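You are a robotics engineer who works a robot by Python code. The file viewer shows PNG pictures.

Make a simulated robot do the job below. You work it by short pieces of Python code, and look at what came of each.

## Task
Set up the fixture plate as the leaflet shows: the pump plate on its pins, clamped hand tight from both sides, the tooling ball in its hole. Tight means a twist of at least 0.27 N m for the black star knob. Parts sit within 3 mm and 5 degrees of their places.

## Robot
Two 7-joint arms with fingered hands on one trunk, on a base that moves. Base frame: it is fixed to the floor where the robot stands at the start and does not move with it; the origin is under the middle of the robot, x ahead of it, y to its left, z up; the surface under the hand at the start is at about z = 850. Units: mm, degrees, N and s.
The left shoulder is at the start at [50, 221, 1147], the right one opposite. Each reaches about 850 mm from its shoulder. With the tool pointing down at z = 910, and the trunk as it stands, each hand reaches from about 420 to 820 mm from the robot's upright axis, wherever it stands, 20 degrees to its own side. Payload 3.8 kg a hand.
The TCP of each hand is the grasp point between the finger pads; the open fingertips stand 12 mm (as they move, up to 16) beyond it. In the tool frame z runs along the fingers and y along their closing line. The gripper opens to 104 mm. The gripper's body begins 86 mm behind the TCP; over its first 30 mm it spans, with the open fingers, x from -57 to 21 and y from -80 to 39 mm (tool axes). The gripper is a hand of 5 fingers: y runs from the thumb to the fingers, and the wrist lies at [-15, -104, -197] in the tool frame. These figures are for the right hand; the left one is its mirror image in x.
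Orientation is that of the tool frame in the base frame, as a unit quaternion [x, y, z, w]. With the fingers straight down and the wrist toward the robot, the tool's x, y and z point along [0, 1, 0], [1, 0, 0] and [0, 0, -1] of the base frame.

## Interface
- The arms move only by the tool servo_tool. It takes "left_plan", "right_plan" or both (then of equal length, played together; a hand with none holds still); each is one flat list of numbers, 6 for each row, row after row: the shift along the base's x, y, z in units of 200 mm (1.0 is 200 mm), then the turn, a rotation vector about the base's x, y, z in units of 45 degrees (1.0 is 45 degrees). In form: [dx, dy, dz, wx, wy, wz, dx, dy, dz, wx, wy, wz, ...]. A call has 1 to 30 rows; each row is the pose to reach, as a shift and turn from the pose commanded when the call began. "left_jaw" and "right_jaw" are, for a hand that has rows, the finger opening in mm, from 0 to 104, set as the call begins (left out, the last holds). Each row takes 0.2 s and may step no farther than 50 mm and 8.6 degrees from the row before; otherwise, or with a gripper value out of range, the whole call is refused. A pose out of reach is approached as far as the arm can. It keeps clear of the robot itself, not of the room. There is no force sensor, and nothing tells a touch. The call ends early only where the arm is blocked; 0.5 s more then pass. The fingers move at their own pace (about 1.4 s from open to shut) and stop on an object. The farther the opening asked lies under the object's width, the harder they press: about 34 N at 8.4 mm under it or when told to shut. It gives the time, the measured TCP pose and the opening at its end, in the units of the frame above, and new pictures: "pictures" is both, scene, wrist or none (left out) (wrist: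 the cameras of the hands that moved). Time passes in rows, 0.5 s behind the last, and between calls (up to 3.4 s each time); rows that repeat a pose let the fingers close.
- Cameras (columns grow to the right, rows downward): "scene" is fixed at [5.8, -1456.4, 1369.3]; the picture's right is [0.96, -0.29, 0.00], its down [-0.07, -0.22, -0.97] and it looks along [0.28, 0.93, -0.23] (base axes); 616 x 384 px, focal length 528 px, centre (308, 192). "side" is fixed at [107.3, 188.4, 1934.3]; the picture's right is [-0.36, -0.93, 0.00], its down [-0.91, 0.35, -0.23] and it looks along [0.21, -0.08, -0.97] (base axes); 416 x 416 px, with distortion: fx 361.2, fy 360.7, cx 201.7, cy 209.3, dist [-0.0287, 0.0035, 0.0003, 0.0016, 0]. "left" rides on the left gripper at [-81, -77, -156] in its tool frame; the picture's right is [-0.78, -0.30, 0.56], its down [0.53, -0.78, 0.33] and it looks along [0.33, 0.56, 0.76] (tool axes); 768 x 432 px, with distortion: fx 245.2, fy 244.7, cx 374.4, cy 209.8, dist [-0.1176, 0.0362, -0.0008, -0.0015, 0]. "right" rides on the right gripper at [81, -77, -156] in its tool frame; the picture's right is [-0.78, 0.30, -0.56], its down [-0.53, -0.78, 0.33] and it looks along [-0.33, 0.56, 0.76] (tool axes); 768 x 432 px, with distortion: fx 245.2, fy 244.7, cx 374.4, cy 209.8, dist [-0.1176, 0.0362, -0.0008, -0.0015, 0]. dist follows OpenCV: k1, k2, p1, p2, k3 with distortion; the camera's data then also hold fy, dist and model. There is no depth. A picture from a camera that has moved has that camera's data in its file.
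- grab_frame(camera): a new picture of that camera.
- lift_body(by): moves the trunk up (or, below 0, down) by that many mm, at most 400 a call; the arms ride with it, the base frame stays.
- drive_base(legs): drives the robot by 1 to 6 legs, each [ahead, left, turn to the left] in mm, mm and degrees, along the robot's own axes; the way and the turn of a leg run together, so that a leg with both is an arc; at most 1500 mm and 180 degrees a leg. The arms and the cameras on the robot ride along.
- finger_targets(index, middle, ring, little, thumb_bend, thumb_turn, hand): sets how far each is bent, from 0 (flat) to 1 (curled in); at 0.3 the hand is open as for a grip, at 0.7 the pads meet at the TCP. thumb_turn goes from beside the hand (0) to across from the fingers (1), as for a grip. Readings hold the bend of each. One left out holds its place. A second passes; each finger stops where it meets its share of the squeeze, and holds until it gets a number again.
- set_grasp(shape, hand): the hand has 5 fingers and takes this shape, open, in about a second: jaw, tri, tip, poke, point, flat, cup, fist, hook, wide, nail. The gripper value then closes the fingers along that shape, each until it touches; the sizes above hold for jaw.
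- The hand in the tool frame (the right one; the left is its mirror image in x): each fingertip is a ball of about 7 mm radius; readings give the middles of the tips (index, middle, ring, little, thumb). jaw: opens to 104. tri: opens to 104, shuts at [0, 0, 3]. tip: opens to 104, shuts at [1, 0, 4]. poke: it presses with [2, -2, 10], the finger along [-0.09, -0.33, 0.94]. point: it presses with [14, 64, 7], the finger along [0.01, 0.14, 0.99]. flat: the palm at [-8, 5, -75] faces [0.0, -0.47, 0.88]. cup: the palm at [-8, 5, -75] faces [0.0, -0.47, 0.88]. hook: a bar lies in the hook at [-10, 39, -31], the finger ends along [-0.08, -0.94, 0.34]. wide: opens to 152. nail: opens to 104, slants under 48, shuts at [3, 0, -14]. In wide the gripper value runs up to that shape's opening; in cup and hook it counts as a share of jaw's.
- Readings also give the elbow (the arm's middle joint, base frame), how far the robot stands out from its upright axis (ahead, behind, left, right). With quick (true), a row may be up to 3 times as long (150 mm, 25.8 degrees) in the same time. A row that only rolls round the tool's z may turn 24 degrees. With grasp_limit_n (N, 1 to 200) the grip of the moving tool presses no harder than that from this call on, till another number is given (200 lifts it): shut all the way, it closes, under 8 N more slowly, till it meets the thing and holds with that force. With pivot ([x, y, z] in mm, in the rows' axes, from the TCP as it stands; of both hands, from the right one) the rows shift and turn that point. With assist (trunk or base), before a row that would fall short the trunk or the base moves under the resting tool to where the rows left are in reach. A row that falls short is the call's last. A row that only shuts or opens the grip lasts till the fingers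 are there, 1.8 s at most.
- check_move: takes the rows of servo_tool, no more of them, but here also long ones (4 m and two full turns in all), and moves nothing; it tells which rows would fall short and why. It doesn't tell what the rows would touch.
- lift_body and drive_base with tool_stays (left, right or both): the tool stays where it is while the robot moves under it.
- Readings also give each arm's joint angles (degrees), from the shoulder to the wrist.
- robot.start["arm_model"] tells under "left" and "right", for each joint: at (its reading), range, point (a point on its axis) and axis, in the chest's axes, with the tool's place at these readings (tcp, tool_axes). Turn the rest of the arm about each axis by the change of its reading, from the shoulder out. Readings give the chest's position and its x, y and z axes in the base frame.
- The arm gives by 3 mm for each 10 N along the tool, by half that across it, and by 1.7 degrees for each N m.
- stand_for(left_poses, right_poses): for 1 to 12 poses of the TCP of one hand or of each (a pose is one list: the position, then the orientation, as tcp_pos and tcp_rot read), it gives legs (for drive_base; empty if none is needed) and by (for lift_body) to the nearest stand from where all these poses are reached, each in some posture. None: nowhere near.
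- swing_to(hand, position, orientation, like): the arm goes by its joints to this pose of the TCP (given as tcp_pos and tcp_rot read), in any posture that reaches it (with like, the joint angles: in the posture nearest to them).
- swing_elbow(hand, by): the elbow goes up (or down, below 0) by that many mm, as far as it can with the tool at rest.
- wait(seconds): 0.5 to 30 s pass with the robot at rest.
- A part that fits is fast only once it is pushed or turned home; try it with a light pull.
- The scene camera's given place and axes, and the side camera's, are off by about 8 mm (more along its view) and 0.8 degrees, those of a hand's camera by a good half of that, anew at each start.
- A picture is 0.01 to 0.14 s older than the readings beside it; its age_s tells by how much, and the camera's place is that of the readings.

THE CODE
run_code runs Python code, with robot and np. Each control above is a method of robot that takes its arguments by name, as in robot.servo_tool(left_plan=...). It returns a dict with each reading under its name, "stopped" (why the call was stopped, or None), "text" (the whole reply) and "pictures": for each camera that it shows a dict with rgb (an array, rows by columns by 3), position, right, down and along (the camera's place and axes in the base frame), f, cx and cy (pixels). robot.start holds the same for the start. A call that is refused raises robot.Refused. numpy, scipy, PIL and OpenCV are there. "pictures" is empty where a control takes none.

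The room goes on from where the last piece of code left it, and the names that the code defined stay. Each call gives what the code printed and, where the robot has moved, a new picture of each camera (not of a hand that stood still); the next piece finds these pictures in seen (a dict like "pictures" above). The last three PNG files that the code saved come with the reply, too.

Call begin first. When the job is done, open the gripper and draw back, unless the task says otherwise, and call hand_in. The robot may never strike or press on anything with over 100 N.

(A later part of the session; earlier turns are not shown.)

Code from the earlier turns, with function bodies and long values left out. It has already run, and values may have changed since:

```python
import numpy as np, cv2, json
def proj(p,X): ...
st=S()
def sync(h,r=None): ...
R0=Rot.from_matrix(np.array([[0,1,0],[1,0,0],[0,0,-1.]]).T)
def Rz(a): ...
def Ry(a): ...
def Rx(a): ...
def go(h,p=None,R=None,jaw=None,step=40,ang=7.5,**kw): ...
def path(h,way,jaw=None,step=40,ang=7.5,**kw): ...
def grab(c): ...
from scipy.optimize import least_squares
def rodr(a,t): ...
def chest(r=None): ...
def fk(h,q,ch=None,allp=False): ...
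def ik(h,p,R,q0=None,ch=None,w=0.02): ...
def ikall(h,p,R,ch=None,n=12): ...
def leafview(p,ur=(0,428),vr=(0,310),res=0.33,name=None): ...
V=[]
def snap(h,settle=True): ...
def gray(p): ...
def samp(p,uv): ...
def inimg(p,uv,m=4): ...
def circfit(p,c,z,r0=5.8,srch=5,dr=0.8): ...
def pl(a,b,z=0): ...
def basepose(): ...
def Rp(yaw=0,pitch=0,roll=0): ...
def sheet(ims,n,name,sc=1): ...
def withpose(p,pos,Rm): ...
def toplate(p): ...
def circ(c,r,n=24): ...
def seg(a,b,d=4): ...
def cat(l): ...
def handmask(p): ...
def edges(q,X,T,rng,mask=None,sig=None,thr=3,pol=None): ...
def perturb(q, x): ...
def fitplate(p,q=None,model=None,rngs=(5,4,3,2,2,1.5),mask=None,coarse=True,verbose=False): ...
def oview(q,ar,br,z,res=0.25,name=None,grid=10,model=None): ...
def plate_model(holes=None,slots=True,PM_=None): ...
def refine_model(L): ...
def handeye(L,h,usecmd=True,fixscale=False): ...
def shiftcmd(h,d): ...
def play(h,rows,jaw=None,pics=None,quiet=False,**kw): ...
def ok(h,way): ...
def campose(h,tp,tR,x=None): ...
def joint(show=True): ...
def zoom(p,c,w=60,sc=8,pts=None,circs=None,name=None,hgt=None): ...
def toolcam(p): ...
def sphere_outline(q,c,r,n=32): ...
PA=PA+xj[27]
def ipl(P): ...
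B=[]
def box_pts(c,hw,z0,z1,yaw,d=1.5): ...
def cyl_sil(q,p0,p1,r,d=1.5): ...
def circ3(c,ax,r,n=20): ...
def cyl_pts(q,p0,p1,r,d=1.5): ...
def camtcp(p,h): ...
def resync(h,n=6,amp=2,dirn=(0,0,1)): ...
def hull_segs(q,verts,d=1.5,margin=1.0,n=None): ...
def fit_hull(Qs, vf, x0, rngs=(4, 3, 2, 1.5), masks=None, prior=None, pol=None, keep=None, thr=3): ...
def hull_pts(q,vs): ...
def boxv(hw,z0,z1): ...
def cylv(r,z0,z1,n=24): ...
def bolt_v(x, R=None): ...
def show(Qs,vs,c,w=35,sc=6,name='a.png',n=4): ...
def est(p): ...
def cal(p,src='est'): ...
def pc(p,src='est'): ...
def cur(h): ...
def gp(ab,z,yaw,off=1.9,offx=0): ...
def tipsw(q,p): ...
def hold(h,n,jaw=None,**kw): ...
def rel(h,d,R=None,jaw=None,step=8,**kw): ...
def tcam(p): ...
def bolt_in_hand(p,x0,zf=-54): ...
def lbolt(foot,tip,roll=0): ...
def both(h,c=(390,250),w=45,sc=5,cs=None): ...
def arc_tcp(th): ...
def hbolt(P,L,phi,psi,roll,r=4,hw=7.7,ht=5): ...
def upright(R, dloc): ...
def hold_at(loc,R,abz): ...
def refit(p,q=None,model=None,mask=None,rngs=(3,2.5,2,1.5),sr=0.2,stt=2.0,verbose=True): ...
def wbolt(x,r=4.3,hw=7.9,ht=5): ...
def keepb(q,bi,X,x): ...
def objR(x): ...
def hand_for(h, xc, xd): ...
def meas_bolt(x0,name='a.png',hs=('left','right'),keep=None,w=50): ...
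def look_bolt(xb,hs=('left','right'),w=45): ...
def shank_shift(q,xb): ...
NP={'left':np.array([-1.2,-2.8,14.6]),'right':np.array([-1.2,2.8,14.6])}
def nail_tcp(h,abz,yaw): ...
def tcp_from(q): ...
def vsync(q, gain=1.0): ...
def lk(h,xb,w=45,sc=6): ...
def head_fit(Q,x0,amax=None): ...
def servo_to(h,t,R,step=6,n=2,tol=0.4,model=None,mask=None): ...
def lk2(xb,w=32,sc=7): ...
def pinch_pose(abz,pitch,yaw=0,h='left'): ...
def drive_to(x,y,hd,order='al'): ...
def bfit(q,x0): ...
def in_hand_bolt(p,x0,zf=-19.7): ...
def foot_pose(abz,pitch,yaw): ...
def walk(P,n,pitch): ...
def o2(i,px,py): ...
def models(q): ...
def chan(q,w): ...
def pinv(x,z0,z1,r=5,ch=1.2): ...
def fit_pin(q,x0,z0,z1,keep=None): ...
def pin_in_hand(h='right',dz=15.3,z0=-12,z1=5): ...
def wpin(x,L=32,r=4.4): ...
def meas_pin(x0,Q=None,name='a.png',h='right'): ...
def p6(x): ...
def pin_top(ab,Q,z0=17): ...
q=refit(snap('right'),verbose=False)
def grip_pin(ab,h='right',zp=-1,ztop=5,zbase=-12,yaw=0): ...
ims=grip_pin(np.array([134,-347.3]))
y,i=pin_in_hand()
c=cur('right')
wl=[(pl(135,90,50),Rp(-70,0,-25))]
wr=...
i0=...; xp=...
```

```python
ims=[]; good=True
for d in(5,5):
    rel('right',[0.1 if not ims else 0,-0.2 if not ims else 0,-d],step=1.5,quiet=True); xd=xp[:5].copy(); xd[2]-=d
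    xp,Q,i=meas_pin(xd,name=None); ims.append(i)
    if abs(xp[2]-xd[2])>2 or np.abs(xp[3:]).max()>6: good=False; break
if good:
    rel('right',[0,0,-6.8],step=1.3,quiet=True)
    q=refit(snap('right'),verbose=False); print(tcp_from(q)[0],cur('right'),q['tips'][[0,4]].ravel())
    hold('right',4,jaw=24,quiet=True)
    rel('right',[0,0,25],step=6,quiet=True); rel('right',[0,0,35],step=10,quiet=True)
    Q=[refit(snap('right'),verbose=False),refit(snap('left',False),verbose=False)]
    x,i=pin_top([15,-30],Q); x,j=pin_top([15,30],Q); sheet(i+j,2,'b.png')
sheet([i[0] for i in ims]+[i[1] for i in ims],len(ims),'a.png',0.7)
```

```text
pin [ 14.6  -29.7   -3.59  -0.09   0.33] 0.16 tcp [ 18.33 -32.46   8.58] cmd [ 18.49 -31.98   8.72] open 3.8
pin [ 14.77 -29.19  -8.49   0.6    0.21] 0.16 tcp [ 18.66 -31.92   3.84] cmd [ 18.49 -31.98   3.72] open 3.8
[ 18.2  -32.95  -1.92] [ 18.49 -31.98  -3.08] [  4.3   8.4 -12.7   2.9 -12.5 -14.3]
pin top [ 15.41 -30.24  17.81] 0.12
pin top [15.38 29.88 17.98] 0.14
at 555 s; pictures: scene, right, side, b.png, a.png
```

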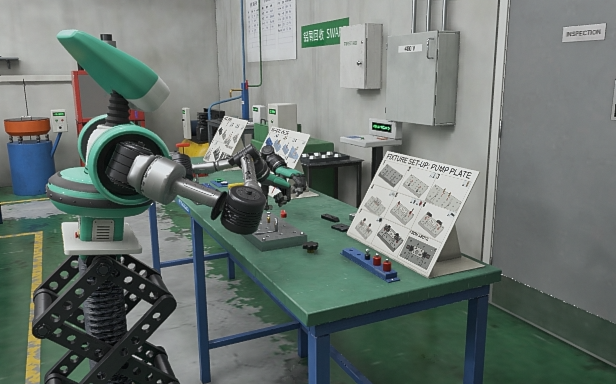

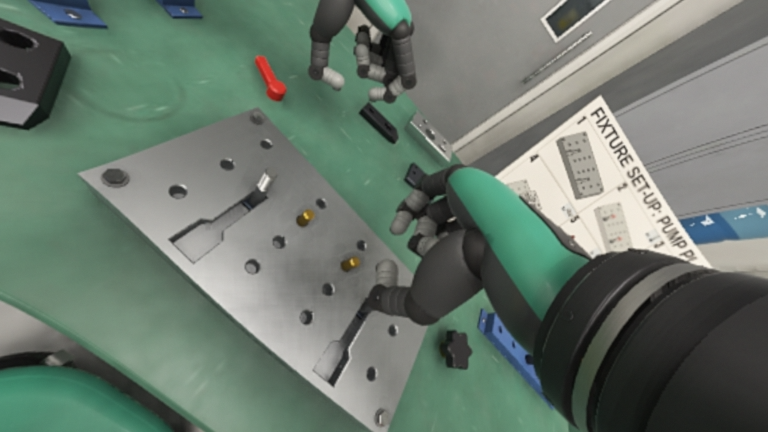

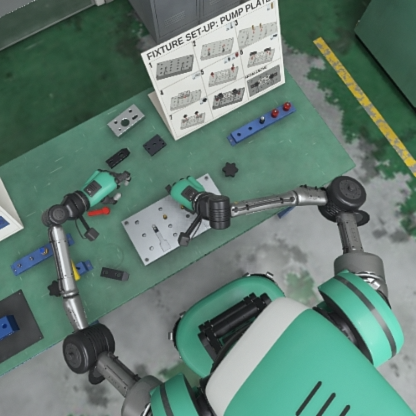

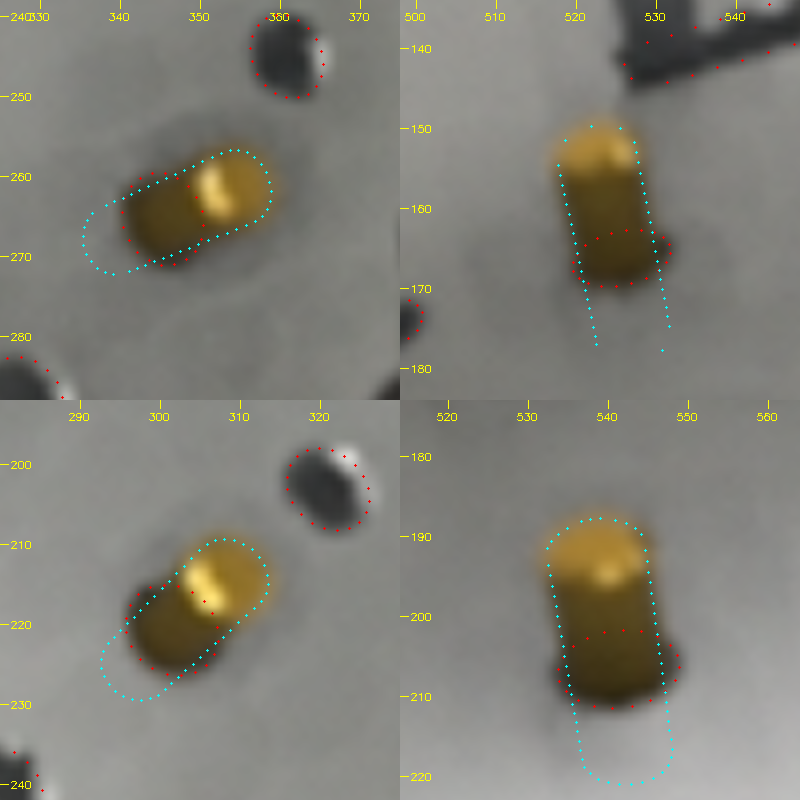

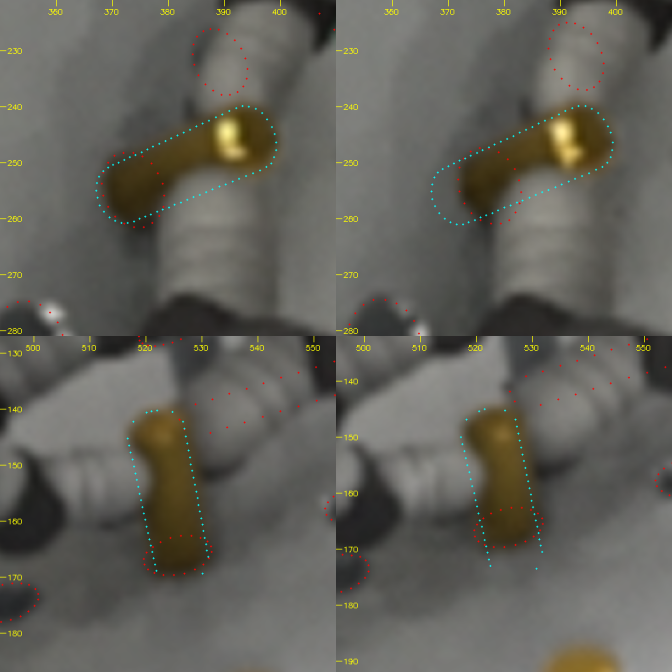

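```python
cands=[p for p in V if p['h']=='left' and 'cmd' in p and ipl(p['cmd'][0])[0]>240 and ipl(p['cmd'][0])[1]<185]
print([(p['id'],np.round(ipl(p['cmd'][0]))) for p in cands])
sel=[B[1],B[2],cands[-6],cands[-1]]
sheet([oview(pc(p),(320,420),(-95,45),-12,0.2,grid=10) for p in sel],2,'a.png')
```

```text
[(27, array([250., 170.,  80.])), (28, array([250.,  70.,  80.])), (37, array([260., 179.,  50.])), (38, array([259., 179.,  50.])), (39, array([260., 178.,  22.])), (40, array([260., 178.,  22.])), (41, array([260., 178.,  22.])), (42, array([255., 176.,  22.])), (43, array([255., 176.,  22.])), (44, array([255., 176.,  22.])), (45, array([255., 176.,  22.])), (46, array([255., 176.,  22.])), (136, array([328., 115.,  35.])), (137, array([329., 113., -12.])), (138, array([329., 113., -12.])), (139, array([329., 113., -12.])), (140, array([329., 113., -10.])), (141, array([329., 113., -10.]))]
at 555 s; pictures: a.png
```

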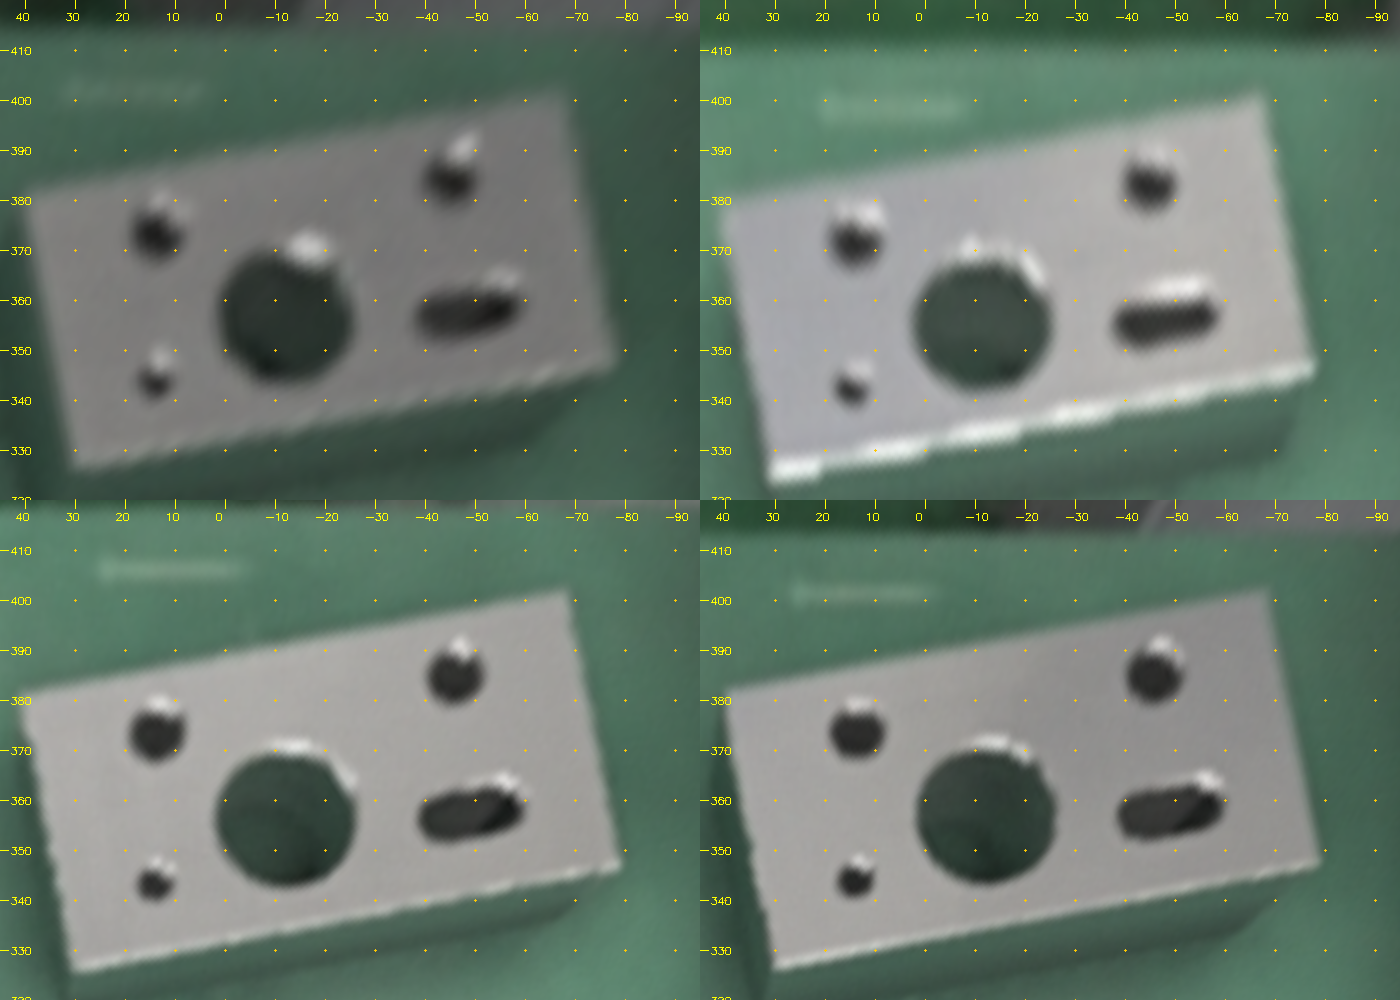

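```python
path('right',[(pl(20,-100,130),Rp(17)),(pl(-60,-300,170),Rp(10))],quiet=True)
path('left',[(pl(120,130,110),Rp(-40)),(pl(100,160,120),Rp(10))],quiet=True)
st.last=robot.set_grasp(shape='tri',hand='left')
hold('left',2,jaw=84,quiet=True,grasp_limit_n=25)
b=basepose(); print(b,ipl([b[0],b[1],0]))
def drive_legs(legs):
    r=robot.drive_base(legs=[[float(v) for v in l] for l in legs]); print(r['stopped'],r['robot x, y, heading']); st.last=robot.wait(seconds=0.5); sync('left'); sync('right'); b=basepose(); print('base in plate frame',ipl([b[0],b[1],0])[:2],b[2]-PA,'hands',cur('left'),cur('right'))
drive_legs([[0,-95,0],[0,0,-9.3],[120,0,0]])
resync('left',4)
way=[(pl(330,-10,70),Rp(11)),(pl(364,-19,35),Rp(10.8))]
print(ok('left',way+[(pl(364,-19,-18),Rp(10.8))]))
```

```text
[-141.    95.1    9.5] [-489.87   -0.24 -881.77]
None [-4.3, 4.3, 0.7]
base in plate frame [-370.64 -112.63] -8.957187497088325 hands [235.88 -47.56 119.83] [   6.02 -476.78  170.63]
resync left [-0.2  -1.06  0.98  0.08 -0.04  0.04] sd [0.6  0.87 0.82 0.08 0.07 0.05]
True
at 569 s; pictures: scene, right, left, side
```

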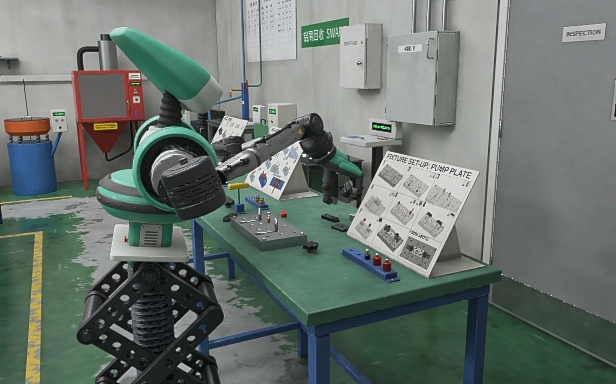

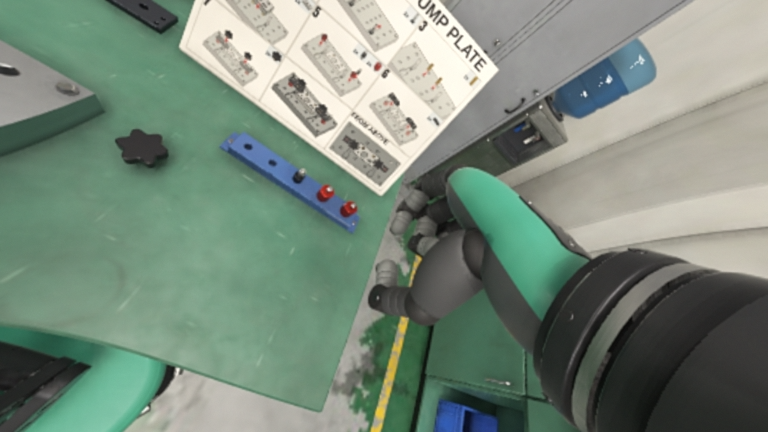

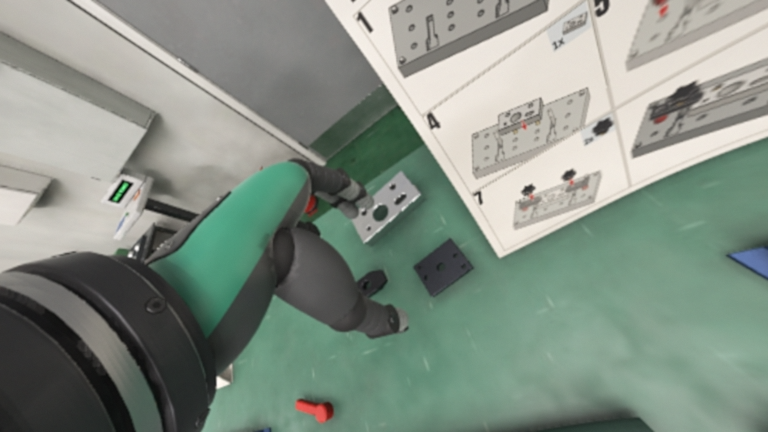

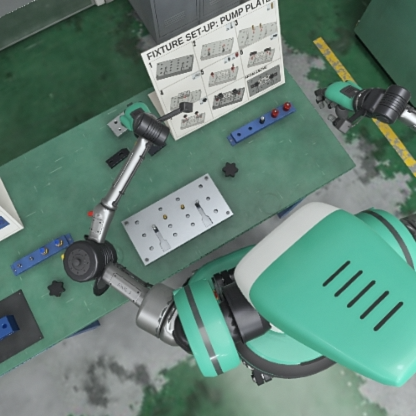

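```python
def Rl(yaw,roll,pitch=0): return Rz(PA+yaw)*Ry(pitch)*Rx(roll)*R0
PH=dict(pins=[(15.2,30.1),(15.2,-30.1)])
def pump_model(x,top=True):
    l=[seg([28,-53,0],[28,53,0],2.5),seg([-28,-53,0],[-28,53,0],2.5),seg([-26,55.3,0],[26,55.3,0],2.5),seg([-26,-55.3,0],[26,-55.3,0],2.5)]
    l+=[circ([15,30,0],5.6,16),circ([15,-30,0],5.6,16),circ([-6.1,8.5,0],14,36),circ([-14.2,36.5,0],3.6,10)]
    X,T=cat(l); M=objR(x); return np.array(x[:3])+M.apply(X),M.apply(T)
def fit_edges(Qs,mf,x0,rngs=(3,2,1.5),prior=None,keep=None,thr=3):
    x=np.array(x0,float); x00=x.copy(); prior=np.zeros(len(x)) if prior is None else np.array(prior,float)
    for rg in rngs:
        X,T=mf(x); D=[]
        for q in Qs:
            m,n,w=edges(q,X,T,rg,q.get('mask'),thr=thr)
            if keep: w=w*keep(q,X,x)
            D.append((q,m,n,w))
        def f(x):
            Y=mf(x)[0]; return np.concatenate([((proj(q,Y)-m)*n).sum(1)*np.sqrt(w) for q,m,n,w in D]+[(x-x00)*prior])
        r=least_squares(f,x,loss='soft_l1' if rg>2 else 'cauchy',f_scale=0.4); x=r.x
    rr=r.fun[:-len(x)]; return x,np.median(np.abs(rr[rr!=0]))
Rg=Rl(10.8,-12)
way=[(pl(300,10,90),Rg),(pl(362,10,35),Rg)]
if ok('left',way+[(pl(364,-19,-18),Rg)]):
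    path('left',way); resync('left',6)
    p=snap('left'); q=pc(p,'cmd'); q['mask']=handmask(p)
    x,res=fit_edges([q],lambda x:pump_model([x[0],x[1],-12,x[2],0,0]),[364.1,-19.2,10.8]); print(x,res)
    xpump=np.array([x[0],x[1],-12,x[2],0,0])
    zoom(q,proj(q,xpump[:3]),80,5,[proj(q,pump_model(xpump)[0])],name='a.png')
```

```text
left t=571 pos [697.  247.8 917.8] err [-0.1 -0.3  1. ] rot err [-0.1  0.1 -0.3] open 83.2 stopped None
resync left [ 0.46 -0.89 -0.05  0.06 -0.05 -0.14] sd [0.64 1.14 0.77 0.06 0.07 0.03]
[362.38 -20.38  11.16] 0.33996939841192686
at 575 s; pictures: scene, left, side, a.png
```

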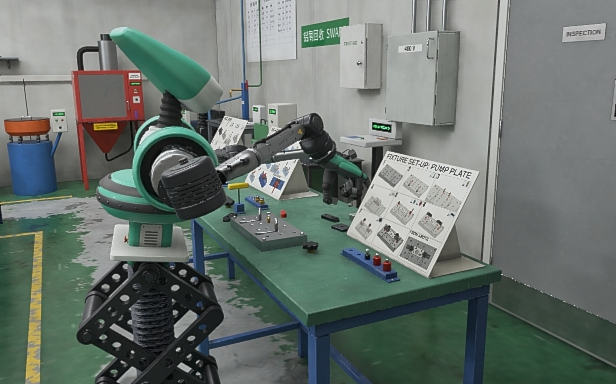

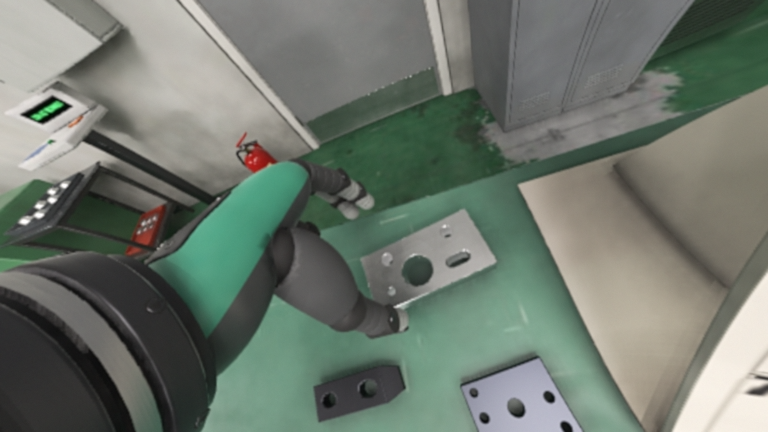

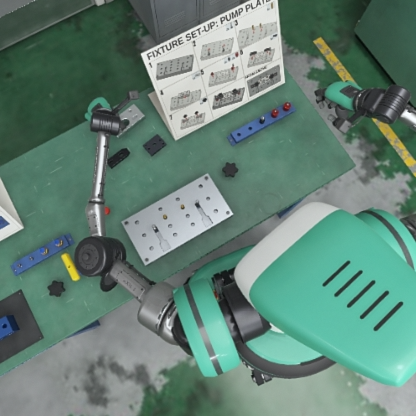

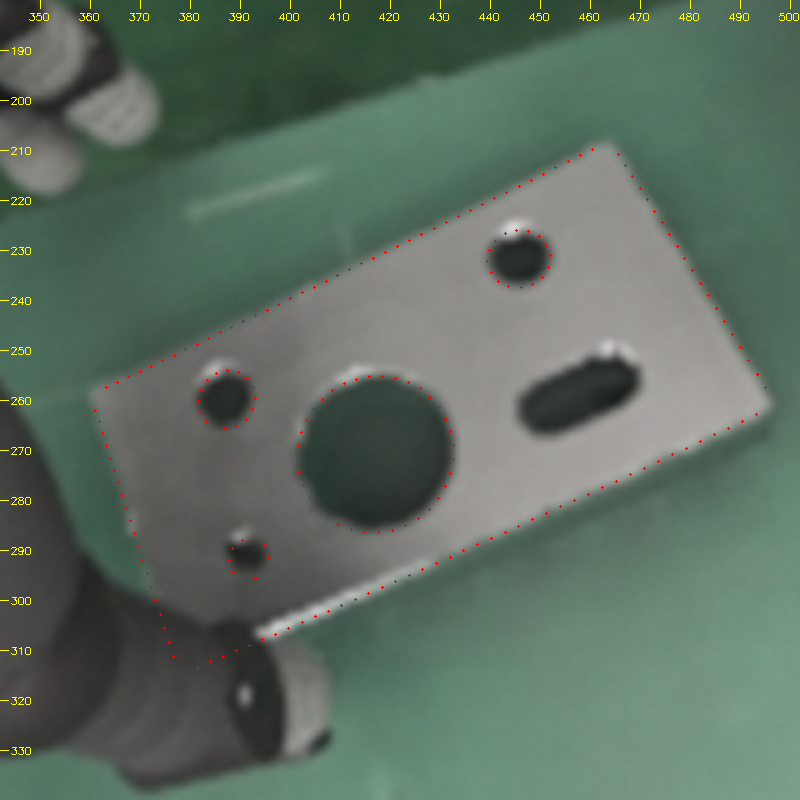

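```python
Rg=Rl(11.2,-12)
path('left',[(pl(362.4,-19.5,30),Rg,15),(pl(362.4,-19.5,-16.3),Rg,6)])
hold('left',3,jaw=68,quiet=True)
p=snap('left'); q=pc(p); q['mask']=handmask(p); i0=zoom(q,(385,250),80,3,[proj(q,pump_model(xpump)[0])]); print(p['tips'][[0,1,4]].ravel())
hold('left',6,jaw=30,grasp_limit_n=25)
p=snap('left'); q=pc(p); i1=zoom(q,(385,250),80,3,[proj(q,pump_model(xpump)[0])]); print(p['tips'][[0,1,4]].ravel())
rel('left',[0,0,10],step=3)
p=snap('left'); q=pc(p); i2=zoom(q,(385,250),80,3,[proj(q,pump_model(xpump+[0,0,10,0,0,0])[0])]); print(p['tips'][[0,1,4]].ravel())
sheet([i0,i1,i2],3,'a.png')
```

```text
left t=577 pos [701.5 219.9 865.4] err [-0.9  0.8 -0.1] rot err [0.1 0.1 0. ] open 83.2 stopped None
[ -9.2  40.1   4.2   8.7  41.    3.6  -0.1 -41.8   2.8]
left t=581 pos [701.4 219.7 865.5] err [-1.   0.6  0. ] rot err [0.1 0.1 0. ] open 45.0 stopped None
[ -9.   30.7   3.8   8.6  31.5   3.3   0.1 -33.8   2.9]
left t=583 pos [702.5 220.8 873.9] err [ 0.1  1.7 -1.6] rot err [0.1 0.1 0. ] open 44.6 stopped None
[ -9.   30.7   3.8   8.6  31.5   3.3   0.9 -34.9   2.3]
at 583 s; pictures: scene, left, side, a.png
```

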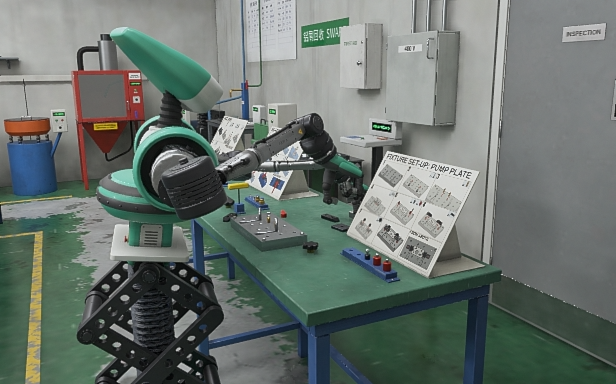

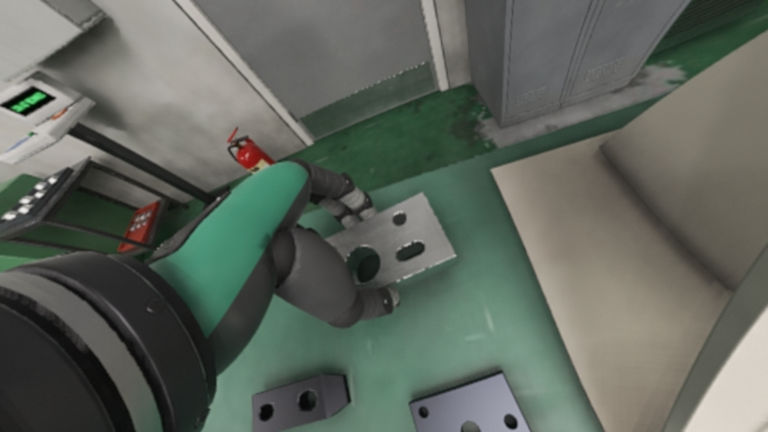

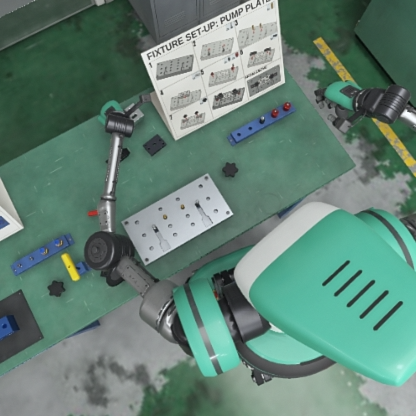

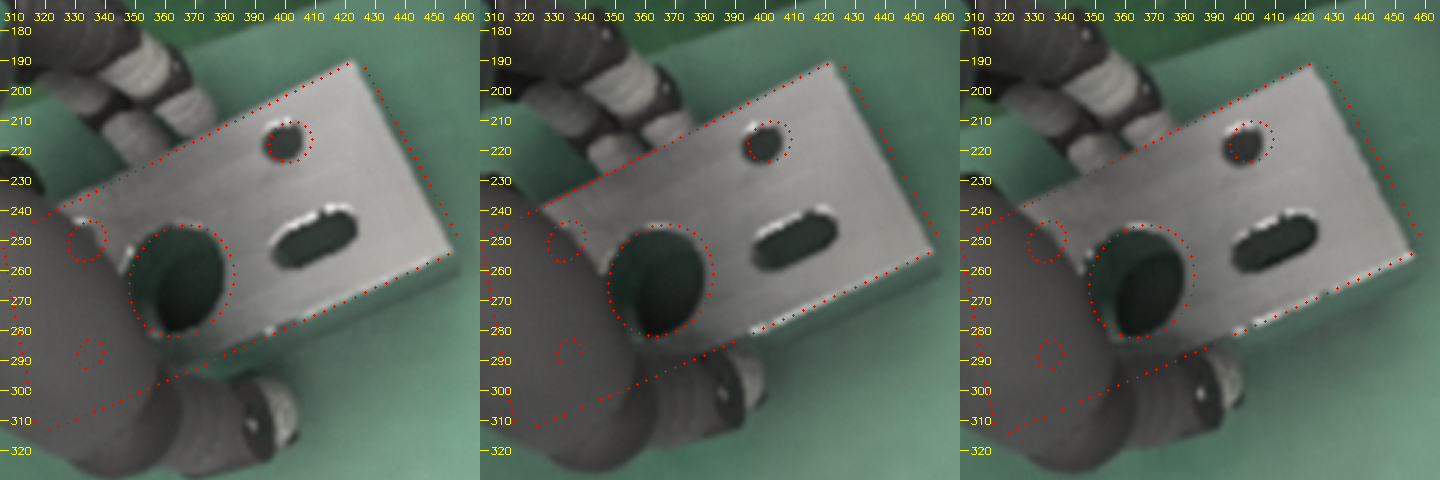

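```python
path('left',[(pl(360,-10,30),Rg,8),(pl(300,20,80),Rg,15),(pl(200,20,85),Rl(-9,-12),20)],ang=4)
drive_legs([[-115,0,0],[0,0,9],[0,95,0]])
resync('left',4)
way=[(pl(0,0,80),Rl(0,-12),15)]
wr=[(pl(40,-250,130),Rp(40)),(pl(120,-130,50),Rp(70,0,20))]
if ok('left',[w[:2] for w in way]) and ok('right',wr):
    path('left',way,ang=4); path('right',wr); resync('right',4)
    go('left',pl(0,0,42),Rl(0,-12),step=6)
    Q=[refit(snap('left')),refit(snap('right'))]
    xp=np.array([-0.5,0.7,46.3,0,0,0])
    sheet([zoom(q,proj(q,[0,0,35]),90,4,[proj(q,plate_model()[0]),proj(q,pump_model(xp)[0])]) for q in Q],2,'a.png')
```

```text
left t=587 pos [535.  232.6 966.8] err [-0.7  1.8  0. ] rot err [0.1 0.1 0.1] open 44.2 stopped None
None [-132.2, 92.3, 9.8]
base in plate frame [-481.65   -4.98] 0.14281250291167602 hands [ 61.17 219.33  83.93] [ -53.27 -302.97  169.93]
resync left [-0.24  1.2   2.2  -0.04 -0.05  0.07] sd [0.77 0.66 0.46 0.05 0.08 0.08]
left t=597 pos [340.8 178.2 962. ] err [-1.1  0.7  0.2] rot err [ 0.3  0.1 -0. ] open 44.1 stopped None
right t=600 pos [481.7  71.3 934.5] err [-0.3  1.8  2.7] rot err [ 0.3 -0.   0.3] open 23.7 stopped None
resync right [0.42 1.53 2.26 0.17 0.08 0.11] sd [0.68 0.82 0.95 0.05 0.05 0.03]
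left t=604 pos [343.  176.9 923.5] err [ 1.1 -0.6 -0.3] rot err [ 0.1  0.  -0. ] open 44.1 stopped None
left plate refit [-0.47 -0.04 -0.02  0.06 -0.03  0.17] res 0.23 n 384
right plate refit [ 0.46  0.01  0.07 -0.01 -0.09 -0.09] res 0.26 n 515
at 605 s; pictures: scene, right, left, side, a.png
```

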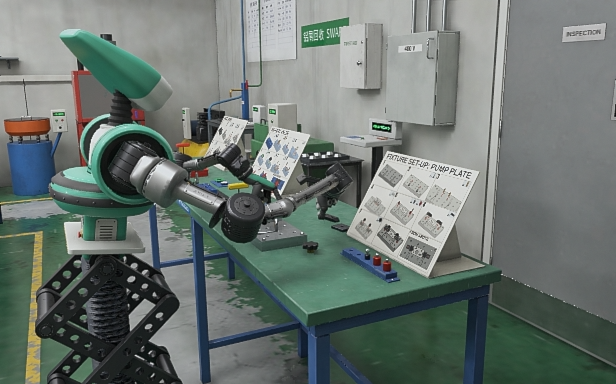

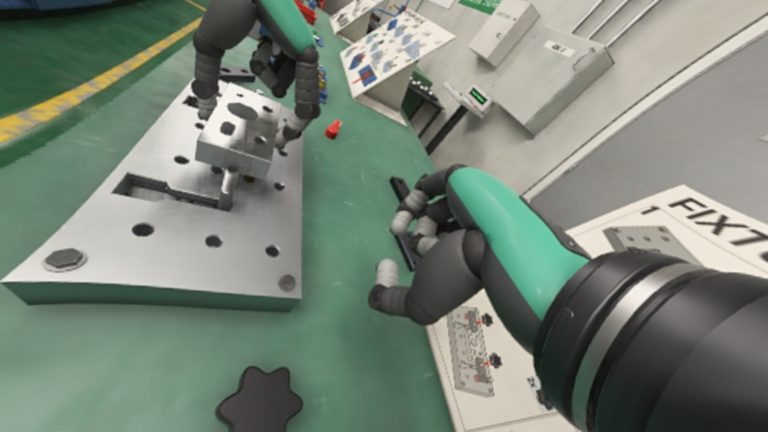

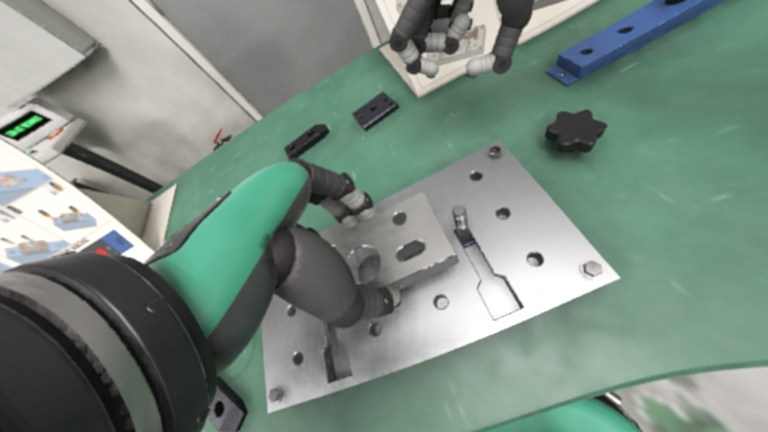

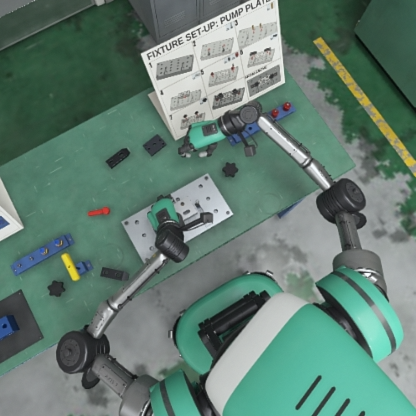

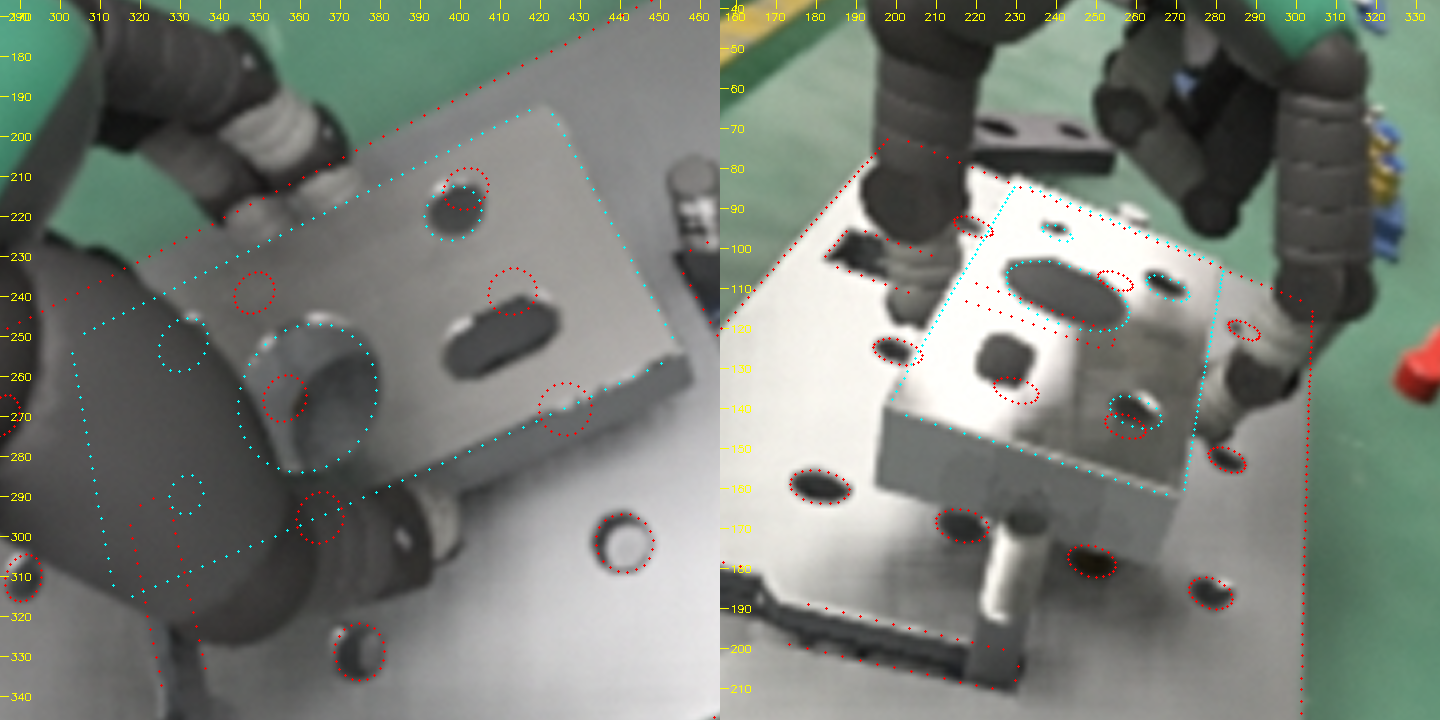

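```python
PP=np.array([28,-28,55.3,-55.3,5.6,-6.1,8.5,14,-14.2,36.5,3.6])
def pump_model(x,P=None,full=False):
    P=PP if P is None else P
    l=[seg([P[0],-53,0],[P[0],53,0],2.5),seg([P[1],-53,0],[P[1],53,0],2.5),seg([-26,P[2],0],[26,P[2],0],2.5),seg([-26,P[3],0],[26,P[3],0],2.5)]
    l+=[circ([15,30,0],P[4],16),circ([15,-30,0],P[4],16),circ([P[5],P[6],0],P[7],36),circ([P[8],P[9],0],P[10],10)]
    if full: l+=[seg([P[1],-53,-20],[P[1],53,-20],2.5),seg([-26,P[3],-20],[26,P[3],-20],2.5)]
    X,T=cat(l); M=objR(x); return np.array(x[:3])+M.apply(X),M.apply(T)
Qs=[pc(p) for p in (V[136],V[137],V[139],V[141])]+[pc(V[-6],'cmd')]; print(cur('left'),[np.round(q['position']) for q in Qs])
Qs=[q for q in Qs if q['position'][0]>200]
xs=[]
for q in Qs:
    q['mask']=handmask(q); xs.append(fit_edges([q],lambda x:pump_model([x[0],x[1],x[3],x[2],0,0]),[363,-19.5,11,-12],prior=[0,0,0,2])[0])
for it in range(2):
    D=[edges(q,*pump_model([x[0],x[1],x[3],x[2],0,0]),1.5,q['mask']) for q,x in zip(Qs,xs)]
    def f(v):
        P=v[:11]; X=v[11:].reshape(-1,4)
        return np.concatenate([((proj(q,pump_model([x[0],x[1],x[3],x[2],0,0],P)[0])-m)*n).sum(1)*np.sqrt(w) for q,x,(m,n,w) in zip(Qs,X,D)]+[(X[:,3]+12)*2])
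    r=least_squares(f,np.r_[PP,np.ravel(xs)],loss='cauchy',f_scale=0.4); PP=r.x[:11]; xs=r.x[11:].reshape(-1,4)
print(PP,xs)
def body_mask(q,bodies,base=None,dil=3):
    m=handmask(q) if base is None else base.copy(); mm=np.zeros_like(m)
    for v in bodies: cv2.fillConvexPoly(mm,cv2.convexHull(np.round(proj(q,v)).astype(np.int32)),1)
    return m|cv2.dilate(mm,np.ones((2*dil+1,2*dil+1),np.uint8))
def bolts_v(): return [np.array([0,b,0])+cylv(5,0,44) for b in(71.6,-71.6)]
def hand_v(h):
    p,R=st.cmd[h]; sg=1 if h=='right' else -1
    v=np.array([[x*sg,y,z] for x in(-50,20) for y in(-55,55) for z in(-129,-25)]+[[x*sg,y,10] for x in(-18,18) for y in(-45,45)],float)
    return ipl(p+R.apply(v))
def meas_pump(x0,name='a.png'):
    Q=[]
    for h in('left','right'):
        p=snap(h,h=='left'); q0=pc(p); bod=[np.array(x0[:3])+objR(x0).apply(boxv((28,55.5),-20,0))]+bolts_v()
        if h=='right': bod.append(hand_v('left'))
        q=refit(p,mask=body_mask(q0,bod),verbose=False); q['mask']=np.zeros_like(handmask(q))
        if h=='left': cv2.fillPoly(q['mask'],[np.array([(0,0),(280,200),(330,235),(358,275),(362,300),(330,432),(0,432)],np.int32)],1); cv2.fillPoly(q['mask'],[np.array([(350,284),(405,270),(410,320),(350,320)],np.int32)],1)
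        Q.append(q)
    x,res=fit_edges(Q,lambda x:pump_model(x),x0,prior=[.02,.02,.02,.05,.3,.3]); print('pump',x,round(res,2),'tcp',tcp_from(Q[0])[0],'cmd',cur('left'))
    ims=[zoom(q,proj(q,x[:3]+[0,-10,-8]),70,5,[proj(q,plate_model()[0]),proj(q,pump_model(x,full=True)[0])]) for q in Q]
    if name: sheet(ims,2,name)
    return x,Q,ims
xp,Q,_=meas_pump(xp)
```

```text
[ 0.  0. 42.] [array([234.,  57., 189.]), array([232.,  64., 142.]), array([232.,  62., 142.]), array([232.,  61., 144.]), array([296., -48., 201.])]
[ 28.26 -28.4   55.5  -55.6    5.02  -6.04   7.95  13.82 -14.08  36.21   3.07] [[363.31 -18.59  10.83 -11.32]
 [364.09 -18.16  10.79 -11.94]
 [363.97 -18.74  10.75 -11.81]
 [364.11 -18.75  10.77 -11.86]
 [362.46 -20.1   10.92 -12.05]]
pump [-0.99  0.32 47.27  0.23  0.99 -0.33] 0.28 tcp [-0.31 -0.68 42.09] cmd [ 0.  0. 42.]
at 606 s; pictures: scene, side, a.png
```

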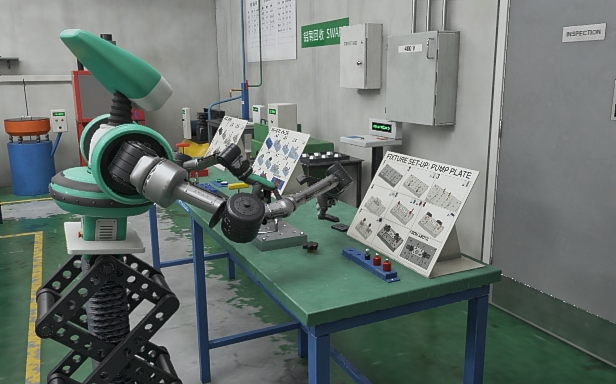

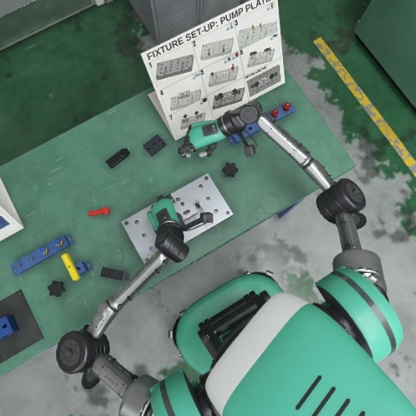

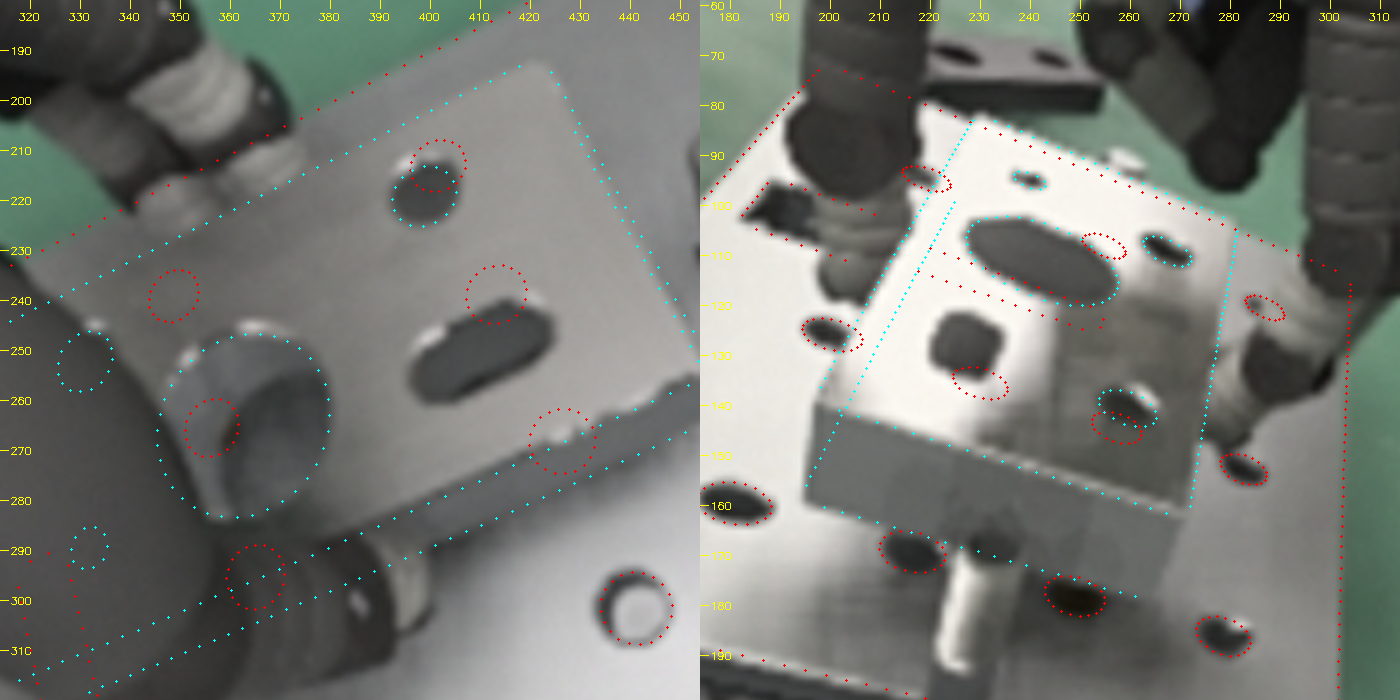

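```python
xd=np.array([0.2,0,40.5,0,0,0.]); go('left',*hand_for('left',xp,xd),step=2,ang=1,quiet=True)
xp,Q,_=meas_pump(xd)
for k in range(2):
    if np.linalg.norm(xp[:2]-xd[:2])>0.35 or abs(xp[3])>0.4:
        xd[4:]=xp[4:]; xd[2]=39.5; go('left',*hand_for('left',xp,xd),step=2,ang=1,quiet=True); xp,Q,_=meas_pump(xd)
```

```text
pump [ 0.67  0.15 40.08 -0.95 -0.6   0.09] 0.31 tcp [ 1.56 -1.72 34.94] cmd [ 1.28 -0.36 35.25]
pump [ 0.05  0.37 39.38 -0.2  -0.59  0.07] 0.3 tcp [ 0.88 -1.43 34.22] cmd [ 0.83 -0.5  34.67]
pump [-0.2  -0.22 39.43  0.06 -0.82  0.15] 0.3 tcp [ 0.63 -1.82 34.32] cmd [ 0.97 -0.87 34.8 ]
at 611 s; pictures: scene, left, side, a.png
```

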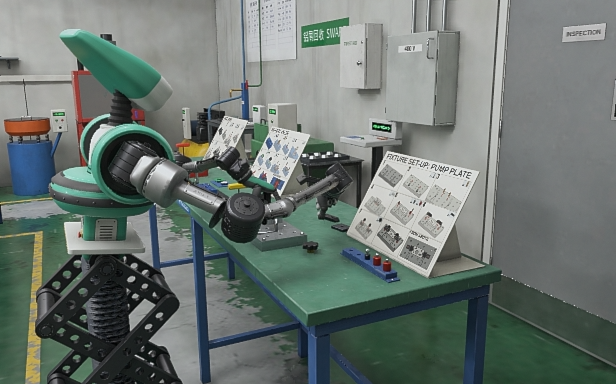

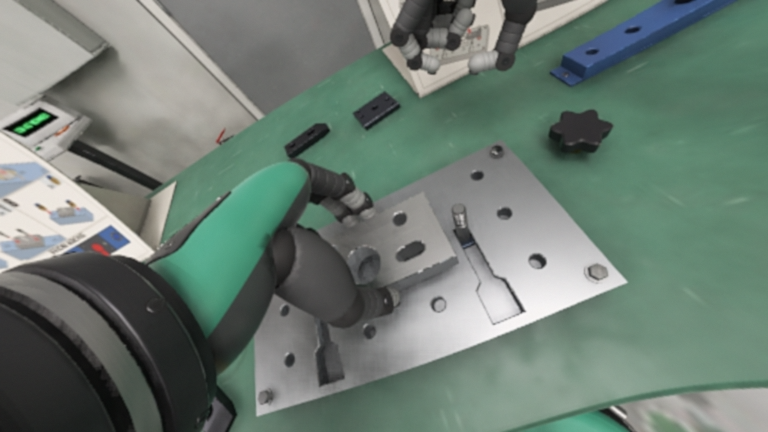

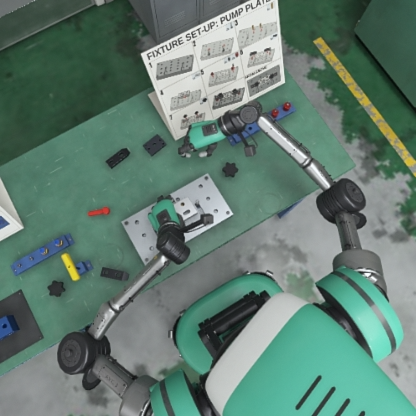

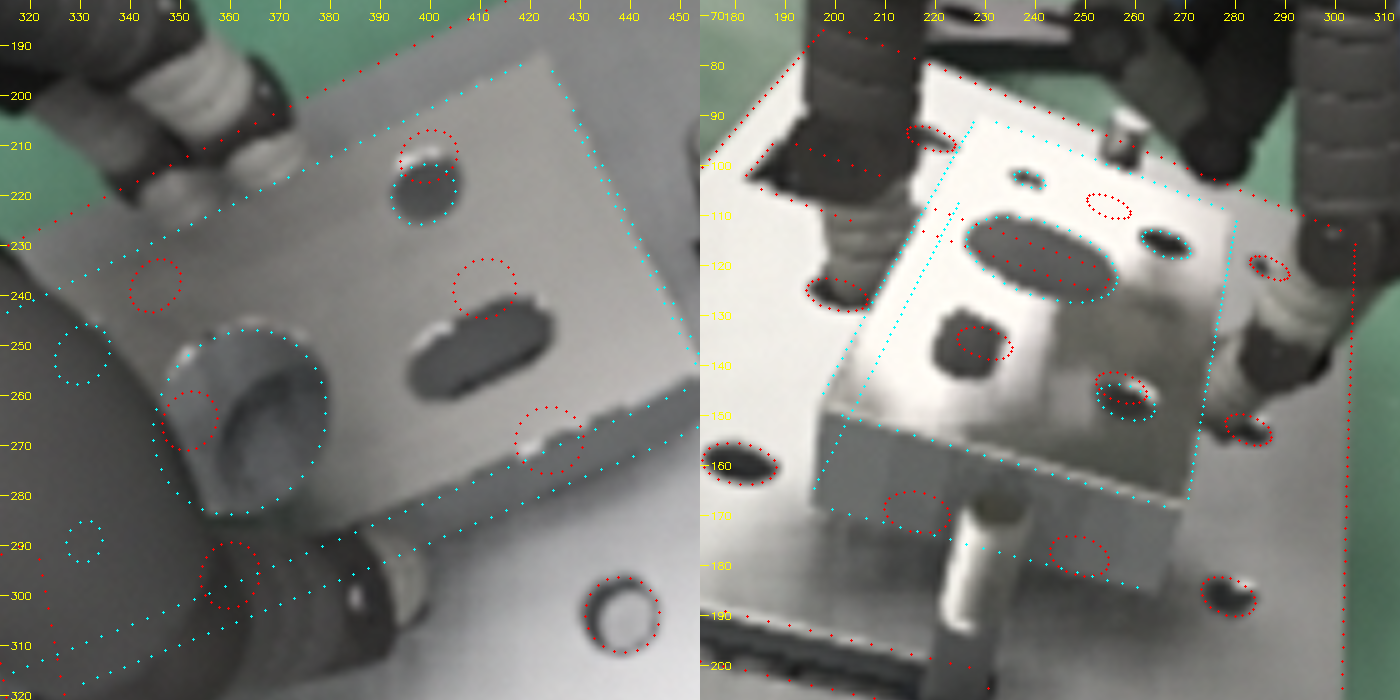

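```python
ims=[]
for d in(4,4,5,4):
    rel('left',[0.2 if not ims else 0,0.1 if not ims else 0,-d],step=1.3,quiet=True); xd=xp.copy(); xd[2]-=d
    xp,Q,i=meas_pump(xd,name=None); ims.append(i)
    if xp[2]-xd[2]>1.5 or np.abs(xp[4:]).max()>2.5: break
sheet(ims[-1],2,'a.png')
```

```text
pump [ 0.75  0.07 34.51  0.4  -0.36 -0.03] 0.3 tcp [ 1.58 -1.49 29.34] cmd [ 1.17 -0.77 30.8 ]
pump [ 0.13  0.47 30.34  0.55  0.02  0.08] 0.33 tcp [ 0.85 -1.1  25.14] cmd [ 1.17 -0.77 26.8 ]
pump [-0.32 -0.25 26.07  1.36  0.13 -0.33] 0.3 tcp [ 0.45 -0.98 20.53] cmd [ 1.17 -0.77 21.8 ]
pump [-0.14  0.05 21.99  1.24  0.02 -0.97] 0.33 tcp [ 0.4  -1.08 16.62] cmd [ 1.17 -0.77 17.8 ]
at 617 s; pictures: scene, left, side, a.png
```

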